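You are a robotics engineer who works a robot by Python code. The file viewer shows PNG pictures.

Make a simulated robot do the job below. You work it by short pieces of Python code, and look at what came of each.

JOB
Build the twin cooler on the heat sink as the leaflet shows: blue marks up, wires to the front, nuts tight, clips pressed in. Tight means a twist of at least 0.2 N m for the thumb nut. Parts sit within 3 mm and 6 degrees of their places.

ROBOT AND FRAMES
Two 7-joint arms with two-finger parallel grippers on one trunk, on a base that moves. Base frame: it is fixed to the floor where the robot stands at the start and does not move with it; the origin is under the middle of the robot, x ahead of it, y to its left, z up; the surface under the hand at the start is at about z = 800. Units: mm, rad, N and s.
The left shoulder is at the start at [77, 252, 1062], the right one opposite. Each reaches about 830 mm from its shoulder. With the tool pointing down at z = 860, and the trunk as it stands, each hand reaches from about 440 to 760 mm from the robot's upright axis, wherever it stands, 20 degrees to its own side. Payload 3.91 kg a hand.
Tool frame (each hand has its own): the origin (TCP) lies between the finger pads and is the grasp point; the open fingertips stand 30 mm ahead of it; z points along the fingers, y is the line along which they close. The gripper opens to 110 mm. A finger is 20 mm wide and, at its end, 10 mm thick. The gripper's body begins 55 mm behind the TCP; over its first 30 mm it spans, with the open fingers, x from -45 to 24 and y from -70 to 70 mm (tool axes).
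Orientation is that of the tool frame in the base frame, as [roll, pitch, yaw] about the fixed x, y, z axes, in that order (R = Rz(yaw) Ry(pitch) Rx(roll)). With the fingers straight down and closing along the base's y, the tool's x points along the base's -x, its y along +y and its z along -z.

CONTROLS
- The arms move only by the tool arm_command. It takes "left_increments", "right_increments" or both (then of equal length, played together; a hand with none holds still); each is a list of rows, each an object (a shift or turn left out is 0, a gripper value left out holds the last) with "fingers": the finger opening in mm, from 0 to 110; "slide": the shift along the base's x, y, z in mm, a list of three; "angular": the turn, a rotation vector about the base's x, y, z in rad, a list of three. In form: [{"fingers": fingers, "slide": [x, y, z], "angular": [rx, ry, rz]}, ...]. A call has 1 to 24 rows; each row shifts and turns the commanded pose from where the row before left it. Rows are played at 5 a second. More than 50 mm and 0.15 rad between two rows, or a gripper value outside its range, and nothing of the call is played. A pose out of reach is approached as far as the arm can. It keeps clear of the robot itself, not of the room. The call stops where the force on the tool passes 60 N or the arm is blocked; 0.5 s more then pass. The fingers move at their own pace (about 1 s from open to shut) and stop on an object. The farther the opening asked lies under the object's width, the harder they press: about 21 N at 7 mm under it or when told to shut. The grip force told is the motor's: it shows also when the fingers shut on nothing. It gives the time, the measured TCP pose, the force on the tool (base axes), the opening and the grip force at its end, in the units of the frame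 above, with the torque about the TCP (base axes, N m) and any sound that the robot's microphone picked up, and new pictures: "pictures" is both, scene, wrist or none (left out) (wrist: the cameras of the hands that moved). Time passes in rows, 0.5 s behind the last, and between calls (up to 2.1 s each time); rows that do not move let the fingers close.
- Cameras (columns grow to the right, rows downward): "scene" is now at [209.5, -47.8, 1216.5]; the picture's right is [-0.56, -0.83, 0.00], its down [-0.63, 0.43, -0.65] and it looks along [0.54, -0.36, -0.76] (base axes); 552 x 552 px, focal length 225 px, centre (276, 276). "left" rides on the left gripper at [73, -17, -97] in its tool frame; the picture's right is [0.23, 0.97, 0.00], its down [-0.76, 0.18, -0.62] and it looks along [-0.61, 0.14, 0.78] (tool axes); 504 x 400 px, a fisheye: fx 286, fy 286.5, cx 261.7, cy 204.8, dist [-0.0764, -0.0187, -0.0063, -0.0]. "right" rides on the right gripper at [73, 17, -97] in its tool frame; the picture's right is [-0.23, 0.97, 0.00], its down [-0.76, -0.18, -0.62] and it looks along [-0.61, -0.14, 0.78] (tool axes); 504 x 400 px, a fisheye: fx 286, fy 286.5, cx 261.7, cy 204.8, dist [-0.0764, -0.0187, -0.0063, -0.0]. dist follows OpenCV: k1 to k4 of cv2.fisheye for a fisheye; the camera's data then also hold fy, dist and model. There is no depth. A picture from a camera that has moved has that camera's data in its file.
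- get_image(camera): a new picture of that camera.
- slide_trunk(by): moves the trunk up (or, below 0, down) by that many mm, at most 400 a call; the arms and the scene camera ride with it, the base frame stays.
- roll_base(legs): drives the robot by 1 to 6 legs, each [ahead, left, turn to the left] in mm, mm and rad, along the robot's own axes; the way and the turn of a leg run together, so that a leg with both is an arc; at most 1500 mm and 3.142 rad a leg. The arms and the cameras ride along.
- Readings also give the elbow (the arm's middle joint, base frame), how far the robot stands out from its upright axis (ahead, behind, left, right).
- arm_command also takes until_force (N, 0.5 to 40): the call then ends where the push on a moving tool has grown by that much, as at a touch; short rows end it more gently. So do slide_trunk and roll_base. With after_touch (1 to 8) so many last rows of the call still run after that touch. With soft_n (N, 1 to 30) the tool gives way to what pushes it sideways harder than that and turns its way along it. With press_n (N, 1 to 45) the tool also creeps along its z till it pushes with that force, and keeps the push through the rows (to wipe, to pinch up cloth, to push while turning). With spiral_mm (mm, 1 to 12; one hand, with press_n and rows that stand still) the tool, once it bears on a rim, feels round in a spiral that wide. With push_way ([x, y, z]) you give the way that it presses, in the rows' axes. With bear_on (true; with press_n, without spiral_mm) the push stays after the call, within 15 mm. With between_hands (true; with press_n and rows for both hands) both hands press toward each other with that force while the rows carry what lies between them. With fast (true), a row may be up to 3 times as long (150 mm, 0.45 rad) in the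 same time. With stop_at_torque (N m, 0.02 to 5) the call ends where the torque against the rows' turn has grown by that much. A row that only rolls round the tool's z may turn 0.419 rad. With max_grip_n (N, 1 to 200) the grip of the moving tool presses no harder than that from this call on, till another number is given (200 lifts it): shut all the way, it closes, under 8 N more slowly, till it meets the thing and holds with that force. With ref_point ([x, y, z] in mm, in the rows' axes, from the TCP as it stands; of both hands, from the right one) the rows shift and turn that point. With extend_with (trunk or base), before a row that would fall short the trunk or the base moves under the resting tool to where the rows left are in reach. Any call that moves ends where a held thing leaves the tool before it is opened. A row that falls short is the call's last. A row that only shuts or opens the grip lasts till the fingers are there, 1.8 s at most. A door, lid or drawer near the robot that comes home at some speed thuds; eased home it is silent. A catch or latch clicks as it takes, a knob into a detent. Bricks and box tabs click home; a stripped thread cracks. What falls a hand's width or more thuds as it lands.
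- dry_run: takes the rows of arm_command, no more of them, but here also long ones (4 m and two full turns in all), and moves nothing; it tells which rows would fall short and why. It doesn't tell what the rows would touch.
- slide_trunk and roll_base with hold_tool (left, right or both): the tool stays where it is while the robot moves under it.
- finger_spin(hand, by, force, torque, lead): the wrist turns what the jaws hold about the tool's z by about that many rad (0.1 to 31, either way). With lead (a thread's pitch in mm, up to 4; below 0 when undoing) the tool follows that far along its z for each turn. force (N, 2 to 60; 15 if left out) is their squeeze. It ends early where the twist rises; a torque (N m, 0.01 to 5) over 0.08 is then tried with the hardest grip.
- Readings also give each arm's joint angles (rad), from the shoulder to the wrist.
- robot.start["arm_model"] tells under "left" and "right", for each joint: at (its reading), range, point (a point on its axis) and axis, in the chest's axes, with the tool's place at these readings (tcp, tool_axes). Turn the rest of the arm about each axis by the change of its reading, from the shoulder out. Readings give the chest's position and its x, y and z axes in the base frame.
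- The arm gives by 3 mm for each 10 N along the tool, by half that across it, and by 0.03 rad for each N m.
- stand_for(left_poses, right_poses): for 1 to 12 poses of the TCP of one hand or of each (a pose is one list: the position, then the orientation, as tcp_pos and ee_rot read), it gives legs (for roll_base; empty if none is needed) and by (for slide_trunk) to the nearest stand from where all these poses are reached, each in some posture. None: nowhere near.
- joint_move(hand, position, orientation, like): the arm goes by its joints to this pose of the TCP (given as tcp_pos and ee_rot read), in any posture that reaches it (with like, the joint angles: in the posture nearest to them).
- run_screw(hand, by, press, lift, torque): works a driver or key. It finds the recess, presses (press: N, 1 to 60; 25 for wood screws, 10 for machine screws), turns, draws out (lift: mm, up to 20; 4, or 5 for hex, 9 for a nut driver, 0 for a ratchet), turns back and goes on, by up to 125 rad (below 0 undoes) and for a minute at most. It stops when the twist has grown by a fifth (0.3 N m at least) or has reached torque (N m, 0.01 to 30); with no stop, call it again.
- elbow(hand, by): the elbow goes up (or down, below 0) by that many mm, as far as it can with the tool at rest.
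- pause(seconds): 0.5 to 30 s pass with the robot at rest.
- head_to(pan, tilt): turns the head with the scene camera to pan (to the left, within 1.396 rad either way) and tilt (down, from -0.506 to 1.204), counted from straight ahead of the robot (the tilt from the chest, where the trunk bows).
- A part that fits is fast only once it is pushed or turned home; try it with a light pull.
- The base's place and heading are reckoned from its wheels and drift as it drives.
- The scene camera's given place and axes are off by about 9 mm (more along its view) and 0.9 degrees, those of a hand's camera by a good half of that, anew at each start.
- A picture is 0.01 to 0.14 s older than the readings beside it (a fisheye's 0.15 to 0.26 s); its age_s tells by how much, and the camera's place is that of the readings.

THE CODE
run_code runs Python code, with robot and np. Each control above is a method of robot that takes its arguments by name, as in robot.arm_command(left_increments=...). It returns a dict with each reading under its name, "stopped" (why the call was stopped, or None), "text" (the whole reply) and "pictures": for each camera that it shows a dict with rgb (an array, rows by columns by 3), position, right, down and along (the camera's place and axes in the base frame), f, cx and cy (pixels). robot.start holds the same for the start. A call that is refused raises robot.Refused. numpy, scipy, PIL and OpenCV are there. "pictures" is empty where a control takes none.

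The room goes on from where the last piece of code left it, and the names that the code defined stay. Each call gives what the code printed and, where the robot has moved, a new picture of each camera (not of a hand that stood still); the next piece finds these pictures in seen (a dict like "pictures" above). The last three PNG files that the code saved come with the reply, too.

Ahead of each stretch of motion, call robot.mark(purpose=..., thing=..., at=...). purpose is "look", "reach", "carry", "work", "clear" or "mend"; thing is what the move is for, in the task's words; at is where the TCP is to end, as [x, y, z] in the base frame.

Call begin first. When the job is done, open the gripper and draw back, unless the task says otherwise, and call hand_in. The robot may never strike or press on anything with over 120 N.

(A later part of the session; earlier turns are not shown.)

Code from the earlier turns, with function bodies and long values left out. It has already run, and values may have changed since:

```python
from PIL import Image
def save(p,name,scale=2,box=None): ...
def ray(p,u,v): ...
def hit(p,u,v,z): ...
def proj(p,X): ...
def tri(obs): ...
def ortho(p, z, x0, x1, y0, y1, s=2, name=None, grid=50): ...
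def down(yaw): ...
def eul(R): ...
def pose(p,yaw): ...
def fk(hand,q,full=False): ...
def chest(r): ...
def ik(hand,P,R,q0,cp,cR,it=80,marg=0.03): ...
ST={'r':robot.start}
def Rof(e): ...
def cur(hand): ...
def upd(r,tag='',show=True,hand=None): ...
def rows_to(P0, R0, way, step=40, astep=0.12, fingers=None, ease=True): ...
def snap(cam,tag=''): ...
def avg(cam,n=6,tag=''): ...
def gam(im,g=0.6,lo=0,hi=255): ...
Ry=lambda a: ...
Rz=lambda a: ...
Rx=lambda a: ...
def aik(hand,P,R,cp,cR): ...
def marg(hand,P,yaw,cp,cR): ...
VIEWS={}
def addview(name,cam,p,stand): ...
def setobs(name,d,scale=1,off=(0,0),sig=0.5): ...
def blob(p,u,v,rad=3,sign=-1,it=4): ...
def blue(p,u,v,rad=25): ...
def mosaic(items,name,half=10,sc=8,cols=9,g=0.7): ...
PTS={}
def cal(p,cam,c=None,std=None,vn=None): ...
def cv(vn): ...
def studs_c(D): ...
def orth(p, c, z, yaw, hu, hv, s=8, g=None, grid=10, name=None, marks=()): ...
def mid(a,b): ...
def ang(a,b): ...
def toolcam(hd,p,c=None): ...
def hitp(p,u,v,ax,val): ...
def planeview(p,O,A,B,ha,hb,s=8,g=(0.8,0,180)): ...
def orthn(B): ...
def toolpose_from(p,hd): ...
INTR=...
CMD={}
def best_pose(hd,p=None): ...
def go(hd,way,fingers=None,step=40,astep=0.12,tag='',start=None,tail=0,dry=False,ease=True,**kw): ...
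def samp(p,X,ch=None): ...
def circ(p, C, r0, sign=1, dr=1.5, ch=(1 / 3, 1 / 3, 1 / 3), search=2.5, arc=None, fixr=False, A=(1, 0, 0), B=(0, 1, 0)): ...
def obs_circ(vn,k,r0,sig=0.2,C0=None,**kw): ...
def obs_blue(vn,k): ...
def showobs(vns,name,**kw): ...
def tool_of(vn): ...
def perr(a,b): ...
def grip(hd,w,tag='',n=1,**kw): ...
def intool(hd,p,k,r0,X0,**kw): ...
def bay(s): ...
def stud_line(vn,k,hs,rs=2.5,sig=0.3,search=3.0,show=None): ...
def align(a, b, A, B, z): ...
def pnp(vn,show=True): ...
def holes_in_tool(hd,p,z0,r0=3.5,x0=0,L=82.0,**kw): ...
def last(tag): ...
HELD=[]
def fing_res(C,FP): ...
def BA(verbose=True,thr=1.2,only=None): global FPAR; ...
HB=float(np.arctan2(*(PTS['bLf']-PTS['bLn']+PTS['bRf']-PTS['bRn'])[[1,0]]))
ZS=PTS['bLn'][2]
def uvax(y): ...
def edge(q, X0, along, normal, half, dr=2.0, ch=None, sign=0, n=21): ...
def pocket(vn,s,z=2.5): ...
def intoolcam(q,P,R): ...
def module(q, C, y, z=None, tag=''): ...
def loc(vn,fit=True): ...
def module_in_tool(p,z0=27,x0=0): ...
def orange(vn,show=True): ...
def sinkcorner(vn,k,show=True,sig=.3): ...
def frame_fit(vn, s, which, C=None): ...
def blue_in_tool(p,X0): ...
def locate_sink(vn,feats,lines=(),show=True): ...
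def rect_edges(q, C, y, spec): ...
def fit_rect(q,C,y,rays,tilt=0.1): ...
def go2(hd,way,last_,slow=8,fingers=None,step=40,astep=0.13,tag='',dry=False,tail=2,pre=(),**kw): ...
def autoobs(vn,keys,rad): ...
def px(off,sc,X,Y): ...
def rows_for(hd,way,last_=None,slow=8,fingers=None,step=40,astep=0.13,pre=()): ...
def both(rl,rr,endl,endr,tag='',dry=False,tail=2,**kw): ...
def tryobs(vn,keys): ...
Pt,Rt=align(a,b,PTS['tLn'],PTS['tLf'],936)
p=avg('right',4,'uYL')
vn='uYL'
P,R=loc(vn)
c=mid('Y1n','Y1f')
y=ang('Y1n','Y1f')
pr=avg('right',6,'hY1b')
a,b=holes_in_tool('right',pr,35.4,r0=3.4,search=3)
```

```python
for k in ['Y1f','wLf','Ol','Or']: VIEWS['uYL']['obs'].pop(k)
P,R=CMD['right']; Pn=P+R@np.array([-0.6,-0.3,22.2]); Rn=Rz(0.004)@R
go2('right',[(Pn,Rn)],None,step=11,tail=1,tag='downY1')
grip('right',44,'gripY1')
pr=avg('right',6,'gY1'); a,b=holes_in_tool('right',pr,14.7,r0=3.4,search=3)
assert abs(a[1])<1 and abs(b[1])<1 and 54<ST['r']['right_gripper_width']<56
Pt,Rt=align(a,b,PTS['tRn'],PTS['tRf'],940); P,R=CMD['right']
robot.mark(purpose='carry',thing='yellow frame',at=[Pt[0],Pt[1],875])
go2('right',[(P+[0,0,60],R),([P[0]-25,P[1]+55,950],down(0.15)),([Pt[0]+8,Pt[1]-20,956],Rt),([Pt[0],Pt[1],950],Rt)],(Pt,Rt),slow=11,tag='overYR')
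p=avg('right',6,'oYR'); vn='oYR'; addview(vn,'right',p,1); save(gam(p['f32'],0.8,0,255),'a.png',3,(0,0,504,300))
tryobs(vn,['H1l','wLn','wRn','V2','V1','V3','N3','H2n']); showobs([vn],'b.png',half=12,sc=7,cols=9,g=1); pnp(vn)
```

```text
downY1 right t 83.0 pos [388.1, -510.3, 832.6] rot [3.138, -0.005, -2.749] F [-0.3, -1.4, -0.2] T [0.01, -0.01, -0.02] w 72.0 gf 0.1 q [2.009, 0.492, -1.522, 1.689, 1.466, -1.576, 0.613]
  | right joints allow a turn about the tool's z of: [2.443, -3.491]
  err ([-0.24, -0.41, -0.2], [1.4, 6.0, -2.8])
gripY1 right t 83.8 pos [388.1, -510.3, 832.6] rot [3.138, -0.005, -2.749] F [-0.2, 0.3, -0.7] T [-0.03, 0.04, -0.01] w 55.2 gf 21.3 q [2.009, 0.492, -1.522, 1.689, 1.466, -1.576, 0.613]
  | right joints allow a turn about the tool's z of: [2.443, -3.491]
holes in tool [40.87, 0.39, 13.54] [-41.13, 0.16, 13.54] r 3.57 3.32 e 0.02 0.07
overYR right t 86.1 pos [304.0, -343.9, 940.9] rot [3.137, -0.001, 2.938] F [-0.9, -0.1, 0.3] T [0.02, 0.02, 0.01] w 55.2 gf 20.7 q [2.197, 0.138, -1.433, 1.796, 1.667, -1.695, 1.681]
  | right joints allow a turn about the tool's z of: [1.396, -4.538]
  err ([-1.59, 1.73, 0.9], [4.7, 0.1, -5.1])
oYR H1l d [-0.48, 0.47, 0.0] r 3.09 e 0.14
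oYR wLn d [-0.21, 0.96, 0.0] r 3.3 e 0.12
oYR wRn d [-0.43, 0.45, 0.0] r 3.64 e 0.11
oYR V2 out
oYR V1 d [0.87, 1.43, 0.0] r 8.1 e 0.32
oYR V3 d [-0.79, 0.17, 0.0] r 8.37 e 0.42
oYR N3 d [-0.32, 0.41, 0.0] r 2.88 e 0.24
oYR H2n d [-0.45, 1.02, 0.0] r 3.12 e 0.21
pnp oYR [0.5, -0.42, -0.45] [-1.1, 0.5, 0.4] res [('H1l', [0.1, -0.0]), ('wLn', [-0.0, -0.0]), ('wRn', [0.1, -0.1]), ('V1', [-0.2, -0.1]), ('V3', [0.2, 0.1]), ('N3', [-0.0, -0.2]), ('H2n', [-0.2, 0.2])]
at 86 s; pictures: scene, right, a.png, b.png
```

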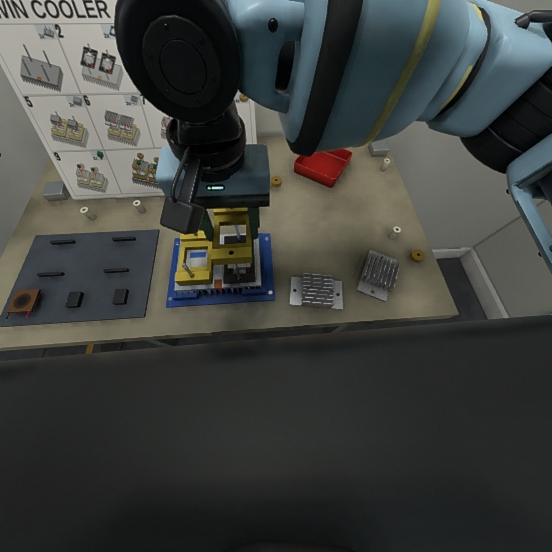

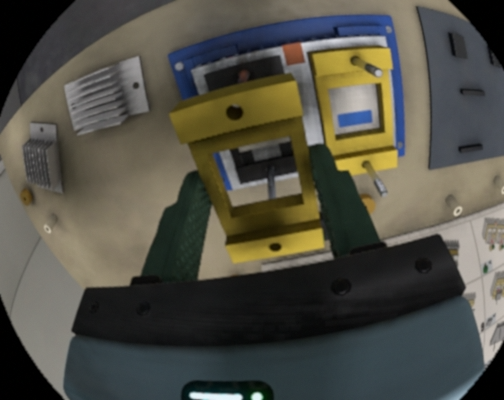

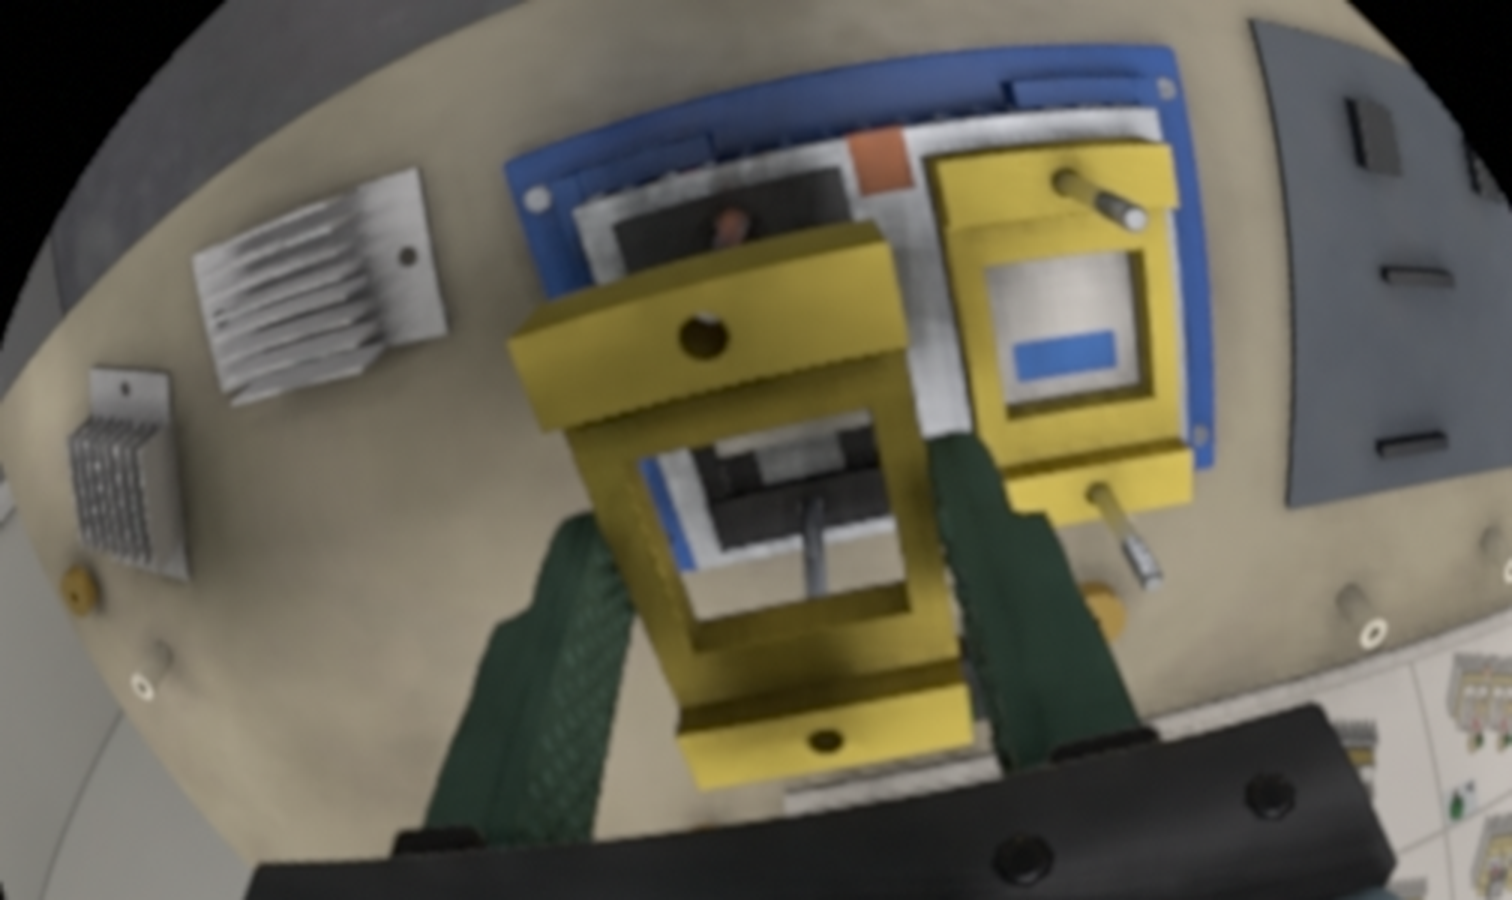

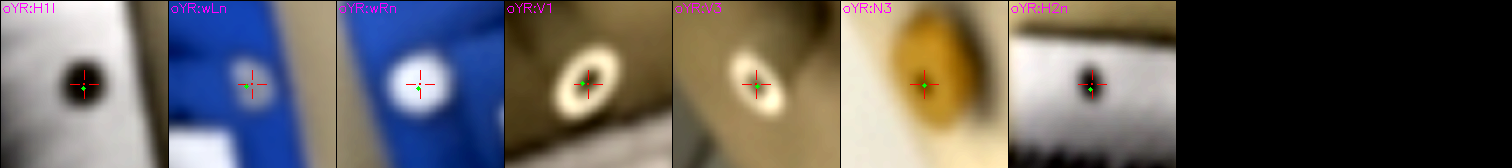

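```python
orange(vn); sinkcorner(vn,'cLn',sig=.5); sinkcorner(vn,'cRn',sig=.5); obs_circ(vn,'tLn',2,sign=-1,sig=.5,dr=.6,search=1); pnp(vn,False); stud_line(vn,'Rf',[12,20,28],2.8,search=1.5)
sd=BA(only=[vn]); P,R=loc(vn); a,b=holes_in_tool('right',p,13.5,r0=3.4,search=1.5)
for k in ['tRn','tRf']: print(k,(R.T@(PTS[k]-P)).round(2).tolist())
CMD['right']=(P,R); Pt,Rt=align(a,b,PTS['tRn'],PTS['tRf'],936); e=perr((Pt,Rt),(P,R)); print(e); assert np.hypot(*e[0][:2])<2.5
robot.mark(purpose='carry',thing='yellow frame',at=[Pt[0],Pt[1],873])
r=go('right',[(Pt,Rt),([Pt[0],Pt[1],871.7],Rt)],step=5,ease=False,tag='lowerY1',until_force=6,tail=2)
p=avg('right',6,'dYR'); vn='dYR'; addview(vn,'right',p,1); save(gam(p['f32'],0.8,0,255),'a.png',3,(0,0,504,300))
tryobs(vn,['H1l','wRn','V3','H2n']); pnp(vn); sinkcorner(vn,'cRn',sig=.5); pnp(vn); P,R=loc(vn)
```

```text
oYR orange [275.04, -293.84, 836.32] [272.54, -306.71, 836.32]
oYR cLn [0.05, 0.02, 0.0]
oYR cRn [-0.23, -0.45, 0.0]
oYR tLn d [-0.03, -0.36, 0.0] r 1.84 e 0.11
oYR Rf [(-1.61, 5.85), (-0.01, 5.44), (0.01, 5.49)]
cost 416.8 dof 884 FP [9.63, 29.91, 1.13]
left [-2.38, 0.42, 10.07] mrad [0.2, -4.4, -1.6, 0.4] [0.8, 0.1] sd [0.13, 0.3, 0.37] in tool [65.72, -18.21, -89.09]
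right [1.94, -1.14, -5.49] mrad [12.8, -0.7, 10.2, 0.3] [0.1, -0.2] sd [0.18, 0.36, 0.48] in tool [76.45, 20.28, -100.28]
oYR rms 0.22 vn [0.52, -0.25, -0.34] [-1.4, 0.5, 0.0] [] lines [-1.8, 0.2, 0.2]
true [305.07, -345.27, 942.3] true-cmd ([-0.52, 0.36, 2.3], [4.5, 0.2, -2.3])
holes in tool [40.75, 0.31, 13.66] [-41.25, 0.04, 13.66] r 3.49 3.35 e 0.03 0.07
tRn [40.28, -0.14, 41.85]
tRf [-41.72, -0.2, 41.8]
([0.38, -0.24, -6.3], [-4.5, -0.2, 2.6])
lowerY1 right t 88.0 pos [304.9, -345.8, 917.7] rot [-3.137, -0.002, 2.94] F [-0.6, 0.4, -0.7] T [0.03, 0.04, 0.02] w 55.2 gf 20.8 q [2.159, 0.14, -1.466, 1.803, 1.625, -1.674, 1.679]
STOPPED stopped in row 7 (right hand): the force on the tool changed by as much as was asked; the commanded pose now lies on the row's line, as far along as the tool got
  | right joints allow a turn about the tool's z of: [1.222, -4.538]
  | stopped in row 7 (right hand): the force on the tool changed by as much as was asked; the commanded pose now lies on the row's line, as far along as the tool got
  err [-0.54, -0.29, 46.0] [-4.1, 2.9, -3.4]
dYR H1l d [-0.51, 0.22, 0.0] r 3.26 e 0.06
dYR wRn d [-0.59, 0.02, 0.0] r 3.63 e 0.08
dYR V3 d [-0.89, 1.61, 0.0] r 7.67 e 0.36
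dYR H2n d [-0.7, 0.85, 0.0] r 3.25 e 0.11
pnp dYR [0.48, 0.24, 0.58] [-0.5, -0.2, 0.6] res [('H1l', [-0.0, -0.1]), ('wRn', [0.1, -0.0]), ('V3', [-0.1, 0.0]), ('H2n', [0.0, 0.2])]
dYR cRn [0.02, -0.26, 0.0]
pnp dYR [0.48, 0.33, 0.63] [-0.6, -0.2, 0.6] res [('H1l', [-0.1, -0.0]), ('wRn', [0.0, 0.0]), ('V3', [-0.1, -0.0]), ('H2n', [0.0, 0.2]), ('cRn', [0.2, -0.2])]
true [305.43, -345.89, 918.6] true-cmd None
at 88 s; pictures: scene, right, a.png
```

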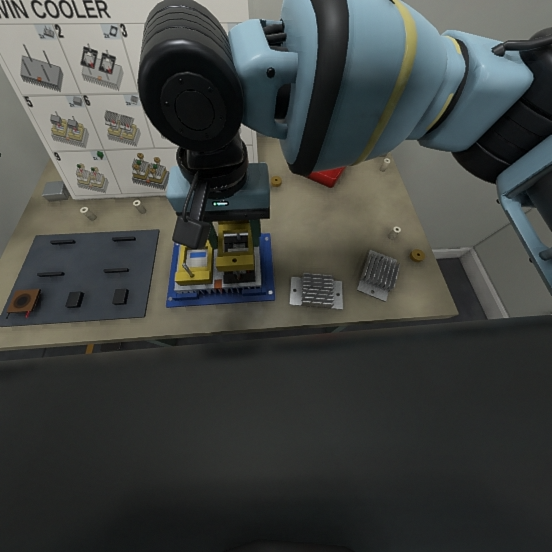

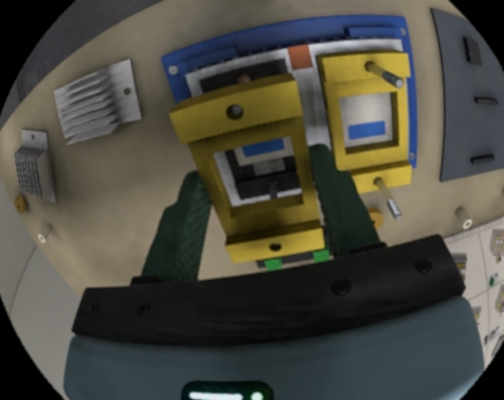

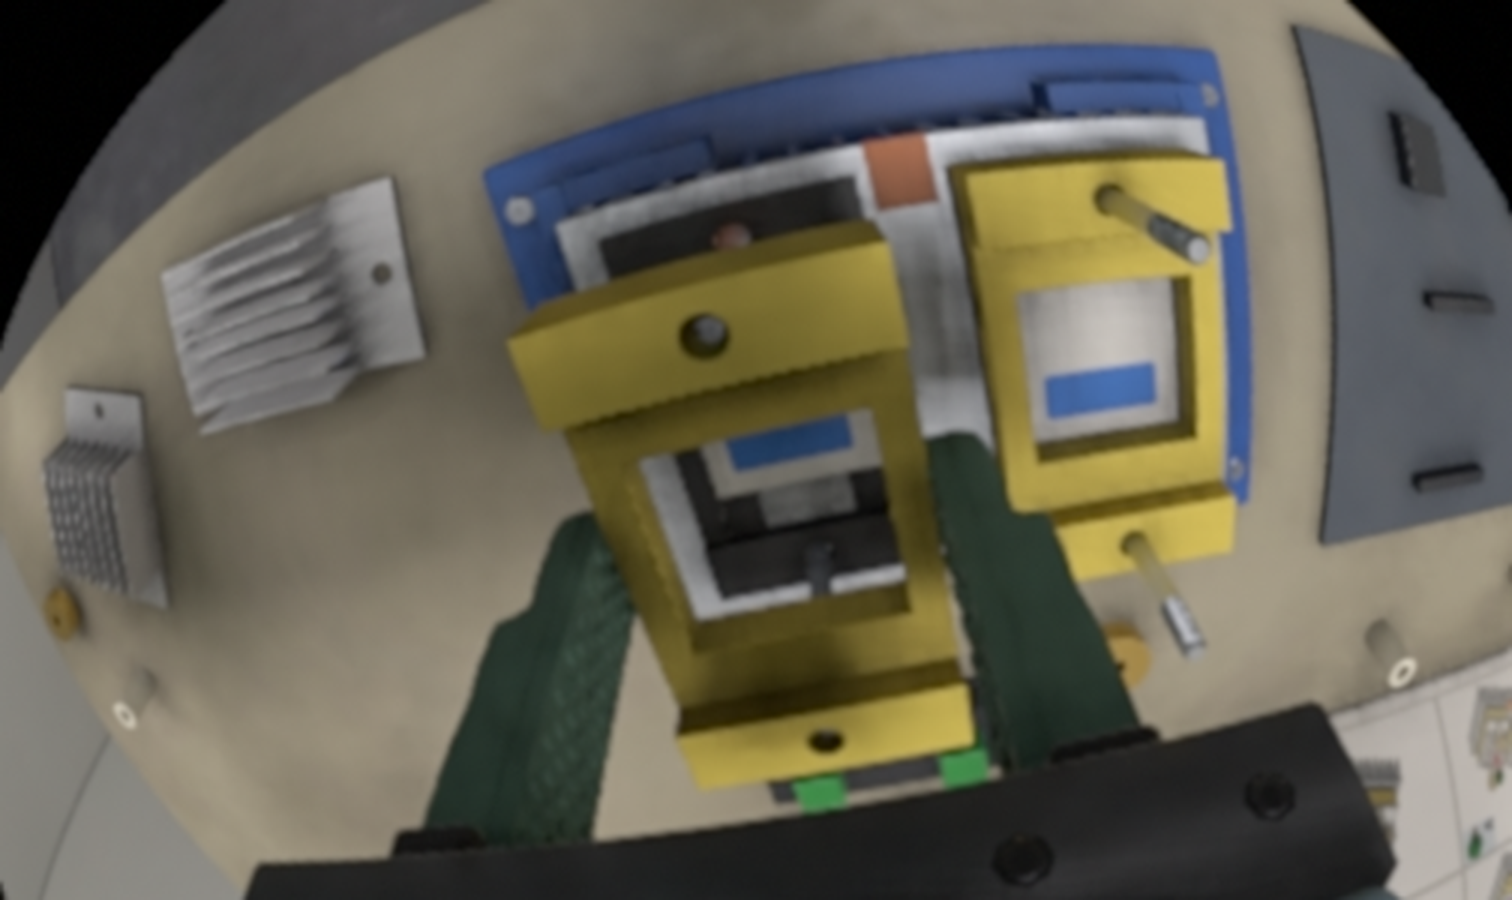

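```python
VIEWS['oYR']['lines'].pop(('Rf',12),None)
orange(vn); sinkcorner(vn,'cLn',sig=.5); obs_circ(vn,'tLn',2,sign=-1,sig=.5,dr=.6,search=1); obs_circ(vn,'wLn',3.5,sign=-1,sig=.5); pnp(vn); P,R=loc(vn)
for k in ['tRn','tRf']: print(k,(R.T@(PTS[k]-P)).round(2).tolist())
a2,b2=holes_in_tool('right',p,13.5,r0=3.5,search=0); print(perr((P,R),(Pt,Rt)))
CMD['right']=(P,R)
r=go('right',[([Pt[0],Pt[1],915],Rt),([Pt[0],Pt[1],871.7],Rt)],step=5,ease=False,tag='lowerY1',until_force=8,tail=2)
p=avg('right',6,'dYR2'); vn='dYR2'; addview(vn,'right',p,1); save(gam(p['f32'],0.8,0,255),'a.png',3,(0,0,504,300))
tryobs(vn,['H1l','wRn','V3','H2n']); pnp(vn,False); sinkcorner(vn,'cRn',sig=.5); orange(vn); pnp(vn); P,R=loc(vn)
```

```text
dYR orange [275.15, -293.63, 836.31] [272.66, -306.58, 836.31]
dYR cLn [0.13, 0.26, 0.0]
dYR tLn d [-0.03, 0.02, 0.0] r 1.78 e 0.07
dYR wLn d [0.02, 0.42, 0.0] r 3.26 e 0.17
pnp dYR [0.56, 0.31, 0.51] [-0.8, -0.1, 0.4] res [('H1l', [-0.1, -0.1]), ('wRn', [0.0, -0.1]), ('V3', [-0.1, 0.0]), ('H2n', [0.0, 0.1]), ('cRn', [0.2, -0.3]), ('Ol', [0.5, 0.1]), ('Or', [-0.3, 0.1]), ('cLn', [-0.2, -0.2]), ('tLn', [0.1, -0.1]), ('wLn', [-0.3, -0.1])]
true [305.5, -345.95, 918.49] true-cmd None
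tRn [40.84, 0.76, 18.1]
tRf [-41.16, 0.59, 17.9]
holes in tool [41.01, 0.52, 13.37] [-40.99, 0.08, 13.37] r 3.59 3.32 e 0.06 0.09
([0.06, -0.44, -17.51], [-4.1, 3.8, -1.2])
lowerY1 right t 90.8 pos [306.0, -345.8, 874.3] rot [3.138, -0.002, 2.941] F [0.8, -0.6, 0.6] T [0.02, 0.03, 0.0] w 55.2 gf 21.2 q [2.084, 0.148, -1.522, 1.815, 1.538, -1.62, 1.677]
STOPPED stopped in row 12 (right hand): the force on the tool changed by as much as was asked; the commanded pose now lies on the row's line, as far along as the tool got
  | right joints allow a turn about the tool's z of: [1.396, -4.538]
  | stopped in row 12 (right hand): the force on the tool changed by as much as was asked; the commanded pose now lies on the row's line, as far along as the tool got
  err [0.56, -0.29, 2.6] [3.9, 1.2, -2.4]
dYR2 H1l d [0.26, -0.03, 0.0] r 3.26 e 0.05
dYR2 wRn d [0.25, -0.5, 0.0] r 3.45 e 0.1
dYR2 V3 d [0.14, 0.03, 0.0] r 8.75 e 0.51
dYR2 H2n d [0.3, 0.63, 0.0] r 2.86 e 0.21
dYR2 cRn [0.22, -0.06, 0.0]
dYR2 orange [275.7, -293.16, 836.31] [272.97, -306.44, 836.31]
pnp dYR2 [-0.29, 0.37, 0.02] [-0.7, 0.3, 0.6] res [('H1l', [-0.1, 0.1]), ('wRn', [0.4, -0.2]), ('V3', [0.0, -0.1]), ('H2n', [-0.1, 0.2]), ('cRn', [0.1, -0.3]), ('Ol', [0.1, -0.1]), ('Or', [-0.3, 0.1])]
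true [305.76, -345.93, 874.99] true-cmd None
at 91 s; pictures: scene, right, a.png
```

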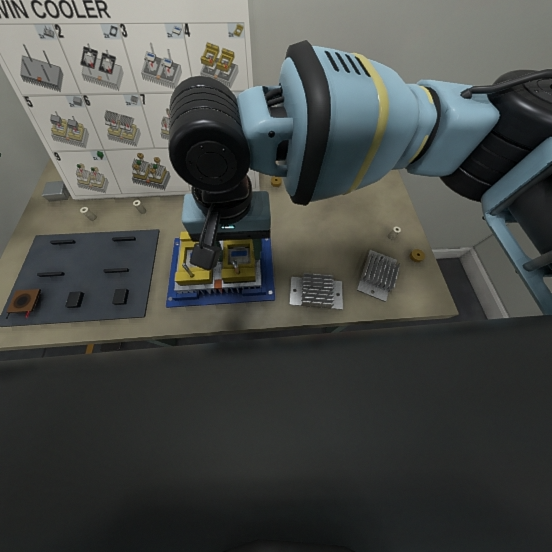

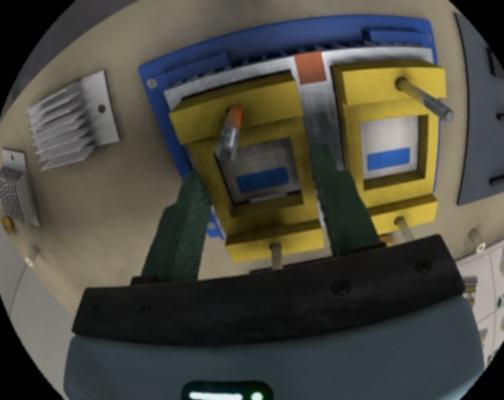

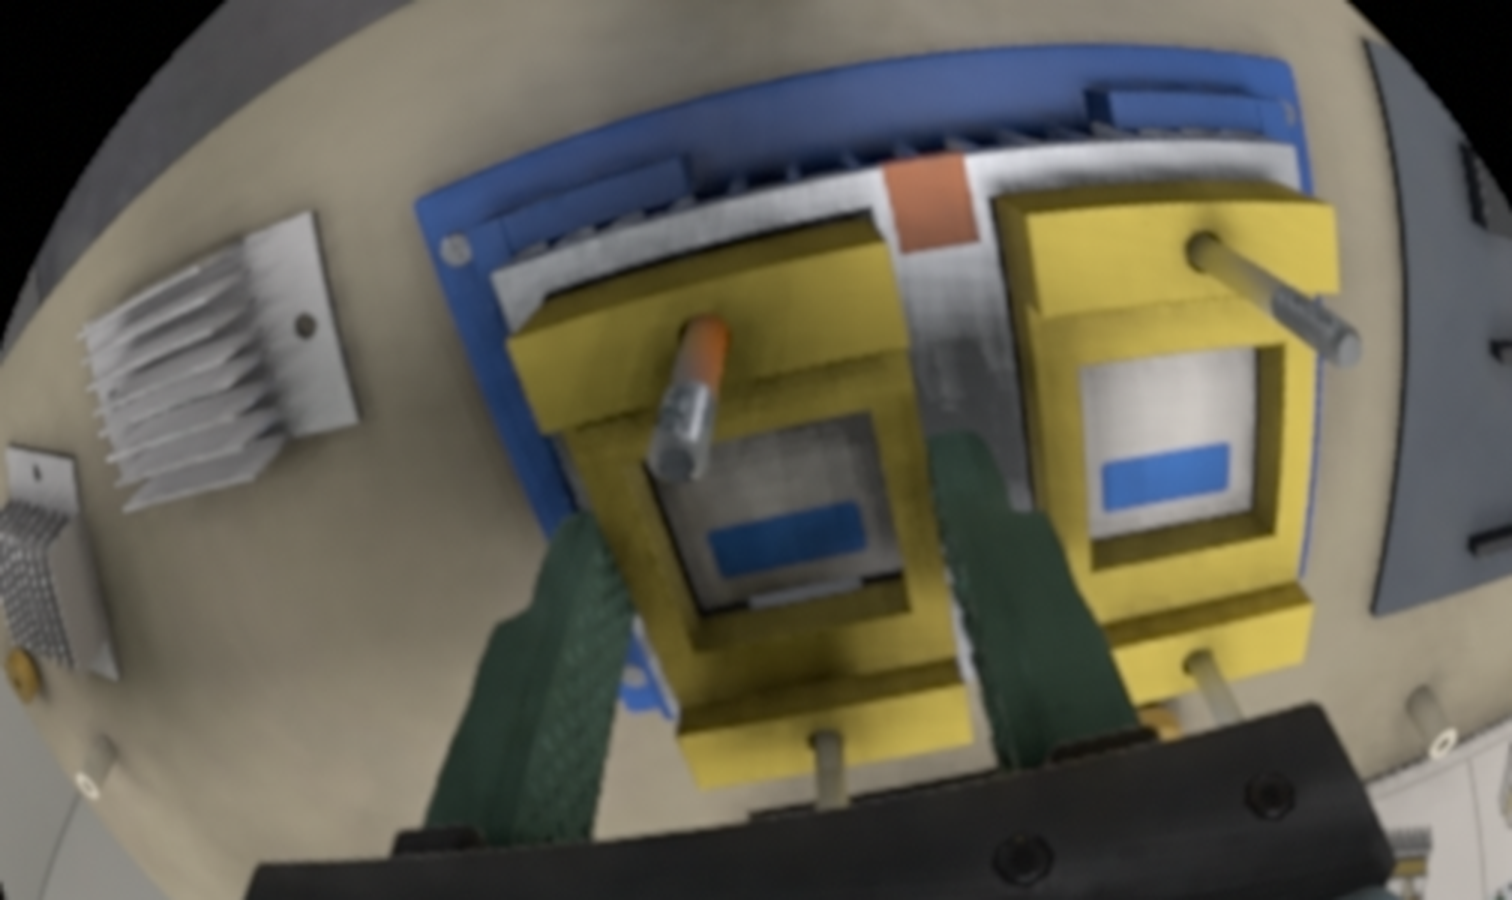

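```python
CMD['right']=(P-[0,0,0.5],Rt)
robot.mark(purpose='clear',thing='yellow frame',at=[P[0],P[1],948])
r=go2('right',[([P[0],P[1],948],Rt)],None,fingers=64,step=35,tag='up',pre=[{'fingers':62}],tail=1)
p=avg('right',6,'uYR'); vn='uYR'; addview(vn,'right',p,1); save(gam(p['f32'],0.8,0,255),'a.png',3,(0,0,504,300))
tryobs(vn,['H1l','wLn','wRn','V1','V3','N3','H2n']); pnp(vn,False); orange(vn); sinkcorner(vn,'cLn',sig=.5); sinkcorner(vn,'cRn',sig=.5); obs_circ(vn,'tLn',2,sign=-1,sig=.5,dr=.6,search=1); pnp(vn); P,R=loc(vn)
def ywin(vn,s,z):
    q=cv(vn); u,v=uvax(HB); c=bay(s).copy(); c[2]=z; o={}
    for k,(a_,b_,n,t) in {'n':(-20.5,0,u,v),'f':(20.5,0,u,v),'l':(0,20.5,v,u),'r':(0,-20.5,v,u)}.items():
        x=edge(q,c+a_*u+b_*v,t,n,12,2.2); o[k]=(round(float(a_+b_+x[0]),2),round(float(x[1]),3))
    print(vn,s,z,o)
for v_,s in [('uYL','L'),('oYR','L'),('dYR','L'),('dYR2','L'),('uYR','L'),('uYR','R')]: ywin(v_,s,ZS+14.7)
Image.fromarray(np.hstack([orth(cv(v_),bay(s),ZS+14.7,HB,52,32,8,(0.8,10,220)) for v_,s in [('uYL','L'),('dYR2','L'),('uYR','R')]])).save('b.png')
u,v=uvax(HB)
Image.fromarray(np.vstack([planeview(cv(v_),bay('L')*[1,1,0]-28*v,u,[0,0,-1],(-60,60),(-866,-830),12,(0.8,5,240)) for v_ in ['dYR2','uYR']])).save('c.png')
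```

```text
up right t 92.5 pos [306.3, -347.1, 948.9] rot [3.136, -0.003, 2.939] F [-0.3, 0.1, 0.1] T [-0.01, -0.05, -0.02] w 63.9 gf 0.1 q [2.185, 0.138, -1.401, 1.791, 1.665, -1.726, 1.676]
  | right joints allow a turn about the tool's z of: [1.396, -4.538]
  err ([0.54, -1.17, 0.9], [6.1, 1.8, -4.4])
uYR H1l d [0.74, 0.9, 0.0] r 3.23 e 0.1
uYR wLn d [0.77, 0.82, 0.0] r 3.35 e 0.09
uYR wRn d [0.6, 0.78, 0.0] r 3.49 e 0.08
uYR V1 d [-0.01, 0.38, 0.0] r 7.97 e 0.4
uYR V3 d [0.38, 1.38, 0.0] r 7.69 e 0.31
uYR N3 d [0.86, 1.1, 0.0] r 2.86 e 0.21
uYR H2n d [0.77, 1.58, 0.0] r 2.99 e 0.18
uYR orange [275.31, -293.78, 836.31] [272.68, -306.54, 836.31]
uYR cLn [0.15, 0.15, 0.0]
uYR cRn [0.43, -0.42, 0.0]
uYR tLn d [0.3, -0.12, 0.0] r 1.87 e 0.08
pnp uYR [-0.79, -0.6, 0.24] [-0.7, -0.3, 0.2] res [('H1l', [-0.0, -0.0]), ('wLn', [-0.2, -0.0]), ('wRn', [0.1, 0.1]), ('V1', [0.1, 0.2]), ('V3', [0.1, 0.0]), ('N3', [0.0, -0.2]), ('H2n', [-0.1, 0.2]), ('Ol', [0.4, 0.0]), ('Or', [-0.4, 0.3]), ('cLn', [-0.2, -0.1]), ('cRn', [0.2, -0.7]), ('tLn', [0.0, -0.4])]
true [305.74, -346.72, 948.74] true-cmd ([-0.01, -0.78, 0.74], [5.9, 1.8, -1.6])
uYL L 851.1095554377824 {'n': (-20.35, -0.002), 'f': (21.12, 0.005), 'l': (19.84, -0.006), 'r': (-21.47, -0.005)}
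oYR L 851.1095554377824 {'n': (-20.41, -0.002), 'f': (20.98, 0.001), 'l': (20.4, -0.005), 'r': (-21.22, -0.003)}
dYR L 851.1095554377824 {'n': (-20.46, -0.003), 'f': (21.06, 0.0), 'l': (20.59, -0.002), 'r': (-21.02, -0.004)}
dYR2 L 851.1095554377824 {'n': (-20.29, -0.004), 'f': (21.37, -0.003), 'l': (20.9, -0.003), 'r': (-20.88, -0.008)}
uYR L 851.1095554377824 {'n': (-20.61, -0.002), 'f': (20.85, -0.004), 'l': (20.49, -0.003), 'r': (-21.17, -0.002)}
uYR R 851.1095554377824 {'n': (-19.72, 0.001), 'f': (21.66, 0.0), 'l': (20.25, 0.012), 'r': (-19.74, 0.004)}
at 92 s; pictures: scene, right, a.png, b.png, c.png
```

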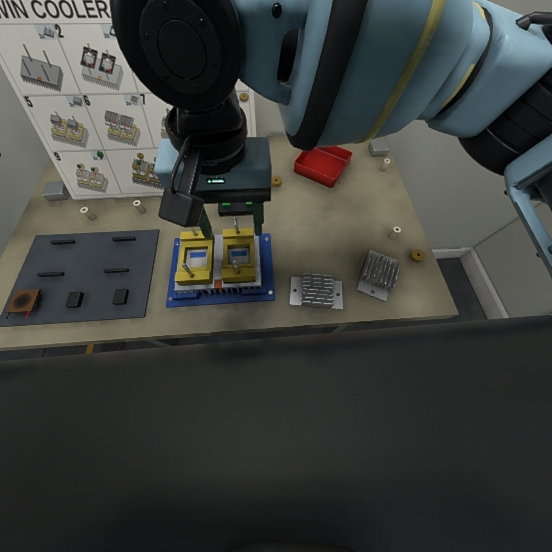

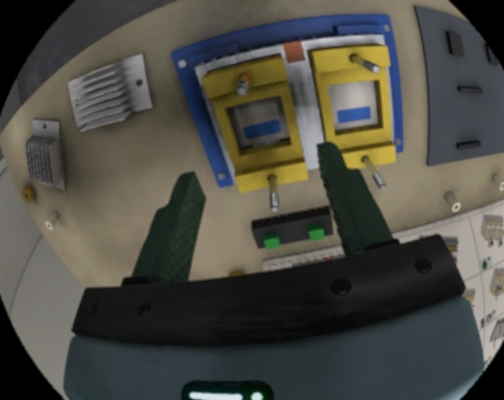

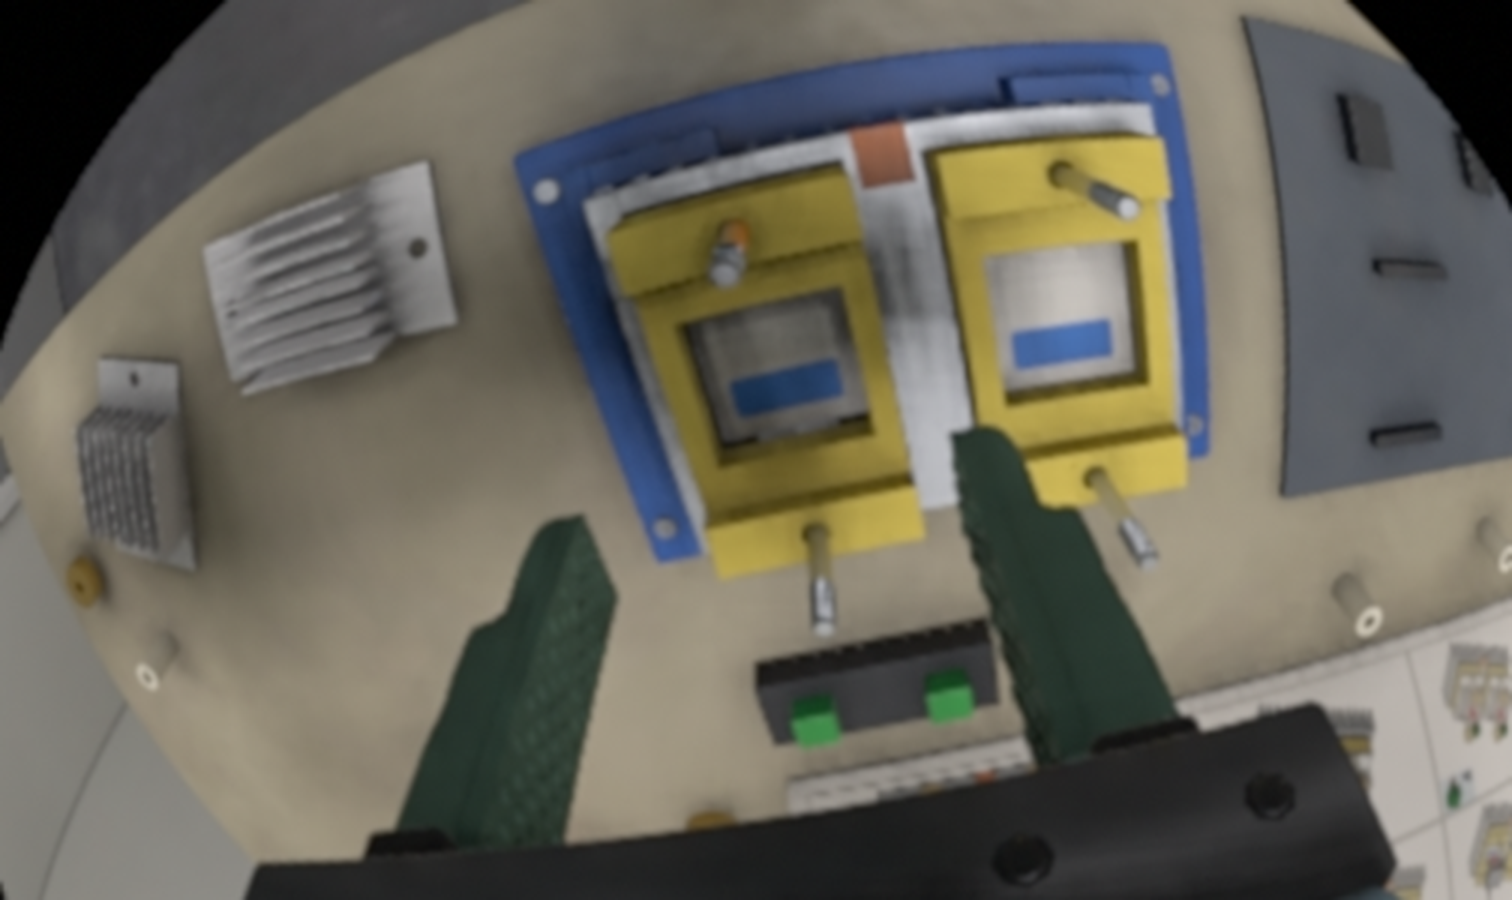

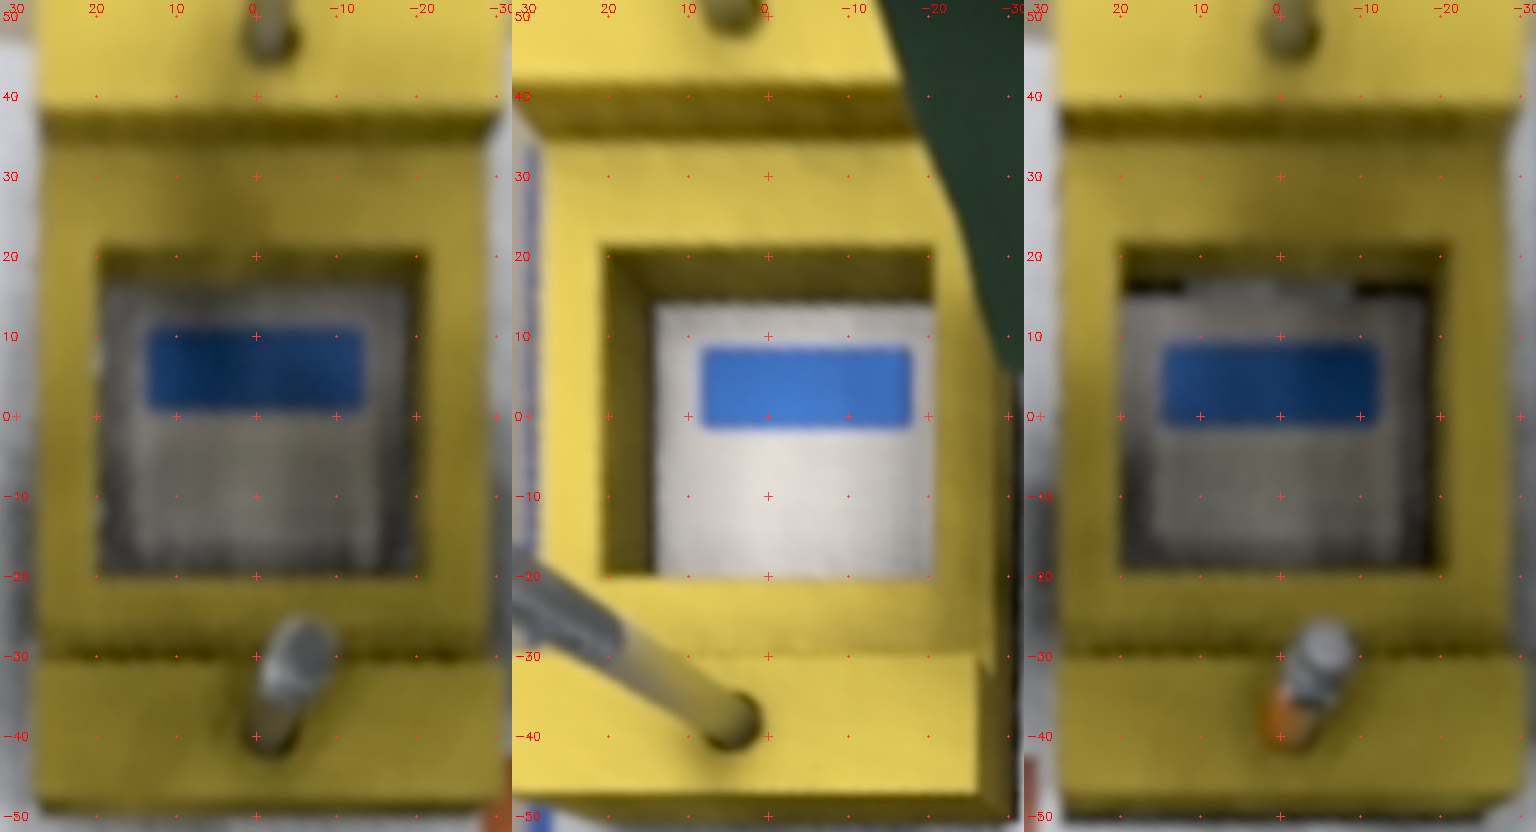

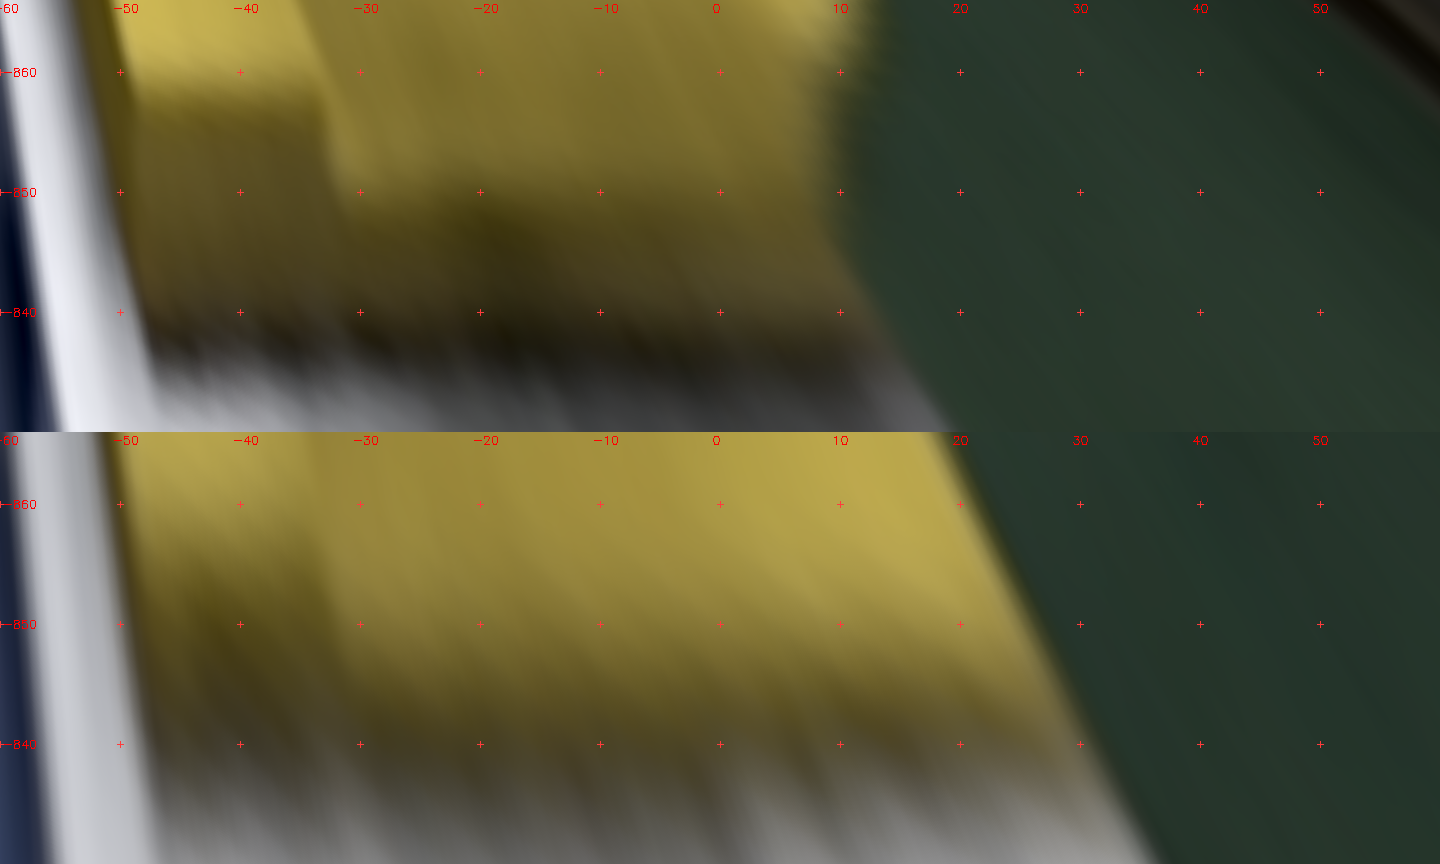

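```python
sd=BA(verbose=False); ZS=PTS['bLn'][2]
Image.fromarray(np.hstack([orth(cv('lB'),[601,16],820.3,-0.1,36,36,9,(0.8,10,240)),orth(cv('hY2'),[548,-765],820.3,-0.19,36,36,9,(0.8,10,240))])).save('a.png')
u,v=uvax(-0.1)
im1=planeview(cv('lB'),np.array([601,16,0])+20*v,u,[0,0,-1],(-30,30),(-828,-796),12,(0.8,5,240))
u,v=uvax(-0.19)
im2=planeview(cv('hY2'),np.array([548,-765,0])-20*u,-v,[0,0,-1],(-30,30),(-828,-796),12,(0.8,5,240)); im3=planeview(cv('hY1'),np.array([548,-765,0])-20*u,-v,[0,0,-1],(-30,30),(-828,-796),12,(0.8,5,240)); im4=planeview(cv('s1'),np.array([601,16,0])-20*uvax(-.1)[0],-uvax(-.1)[1],[0,0,-1],(-30,30),(-828,-796),12,(0.8,5,200))
Image.fromarray(np.vstack([np.hstack([im1,im4]),np.hstack([im2,im3])])).save('b.png')
```

```text
at 92 s; pictures: a.png, b.png
```

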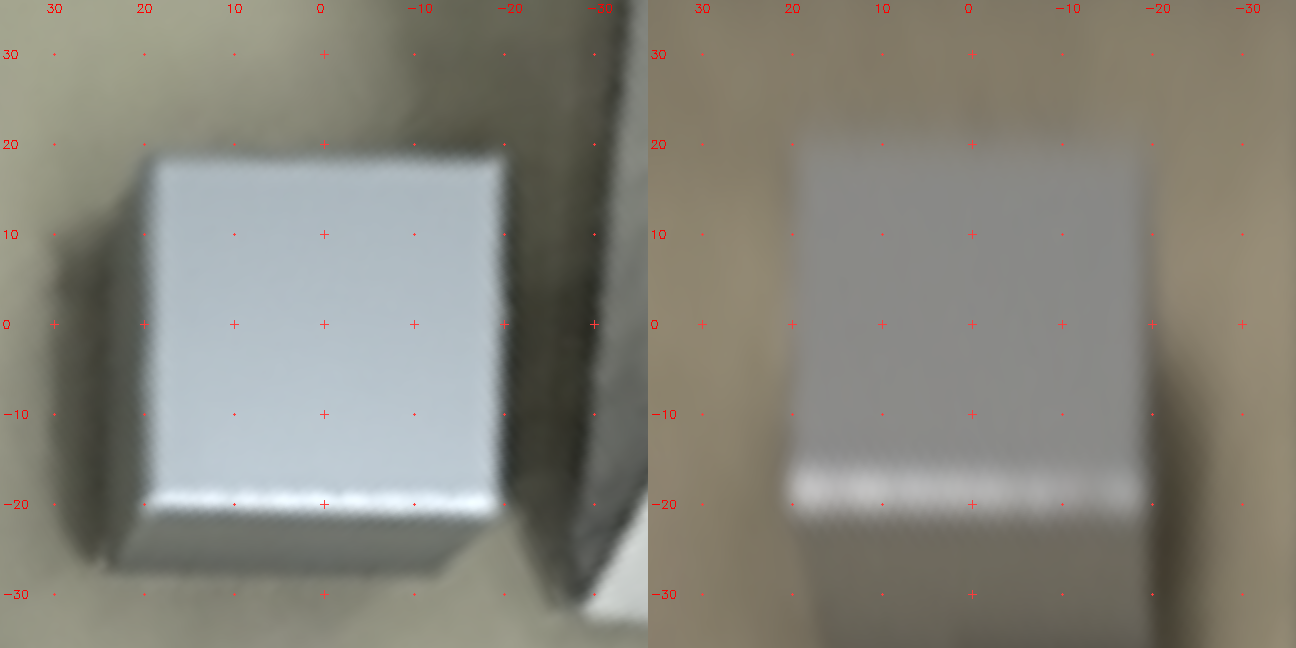

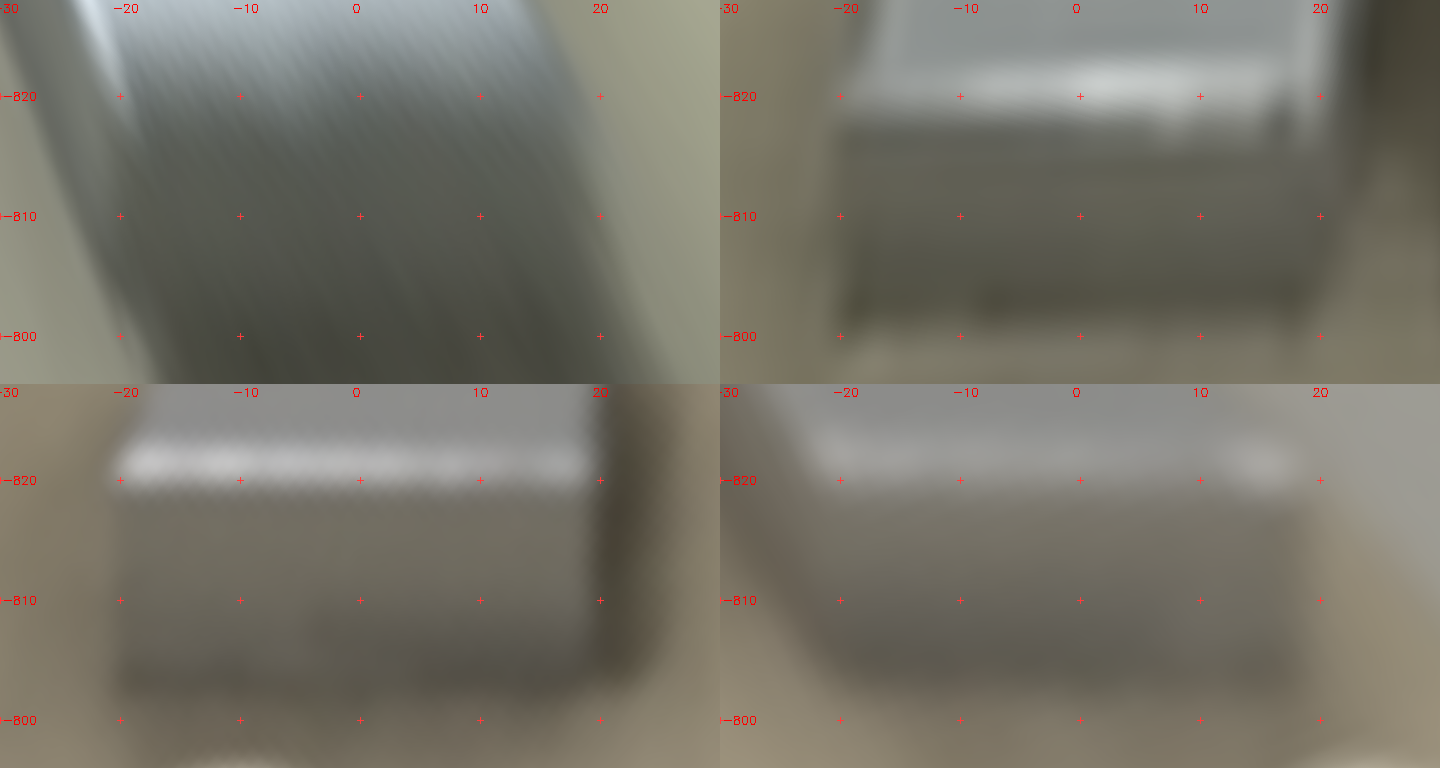

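```python
pl_=avg('left',4,'lB2'); addview('lB2','left',pl_,1); tryobs('lB2',['V1','V2','M3','N4']); pnp('lB2'); CMD['left']=tool_of('lB2'); print(CMD['left'][0],cur('left')[0])
CMD['right']=tool_of('uYR')
B1=np.array([600,15.8,821.3]); yB1=-0.108; B2=np.array([548.4,-764.6,821.3]); yB2=-0.19
RB1=down(yB1-np.pi/2)@Ry(-0.22); RB2=down(yB2)@Ry(-0.25)
G1=B1-[0,0,6.5]-30*RB1[:,2]; G2=B2-[0,0,6.5]-30*RB2[:,2]; print(G1,G2)
eL=(G1+[0,0,24],RB1); eR=(G2+[0,0,24],RB2)
rl=rows_for('left',[(G1+[-25,15,85],RB1),(G1+[0,0,45],RB1),eL],fingers=56,step=18)
P,R=CMD['right']
rr=rows_for('right',[([P[0]+50,P[1]-130,950],down(yB2)@Ry(-0.08)),(G2+[-15,15,75],RB2),eR],fingers=56,step=45)
both(rl,rr,eL,eR,dry=True)
```

```text
lB2 V1 d [0.25, 0.1, 0.0] r 7.45 e 0.3
lB2 V2 d [0.68, 0.31, 0.0] r 7.44 e 0.16
lB2 M3 d [0.45, 0.28, 0.0] r 8.24 e 0.09
lB2 N4 d [0.34, 0.02, 0.0] r 3.09 e 0.09
pnp lB2 [-0.49, -0.15, 0.07] [0.0, 0.1, 0.3] res [('V1', [0.2, -0.0]), ('V2', [-0.3, 0.0]), ('M3', [0.1, 0.0]), ('N4', [0.1, -0.0])]
[525.2  19.3 955.6] [526.9  18.8 954.3]
[600.7  22.3 844.1] [ 541.1 -763.2  843.9]
15 every row is in reach
at 92 s; pictures: scene
```

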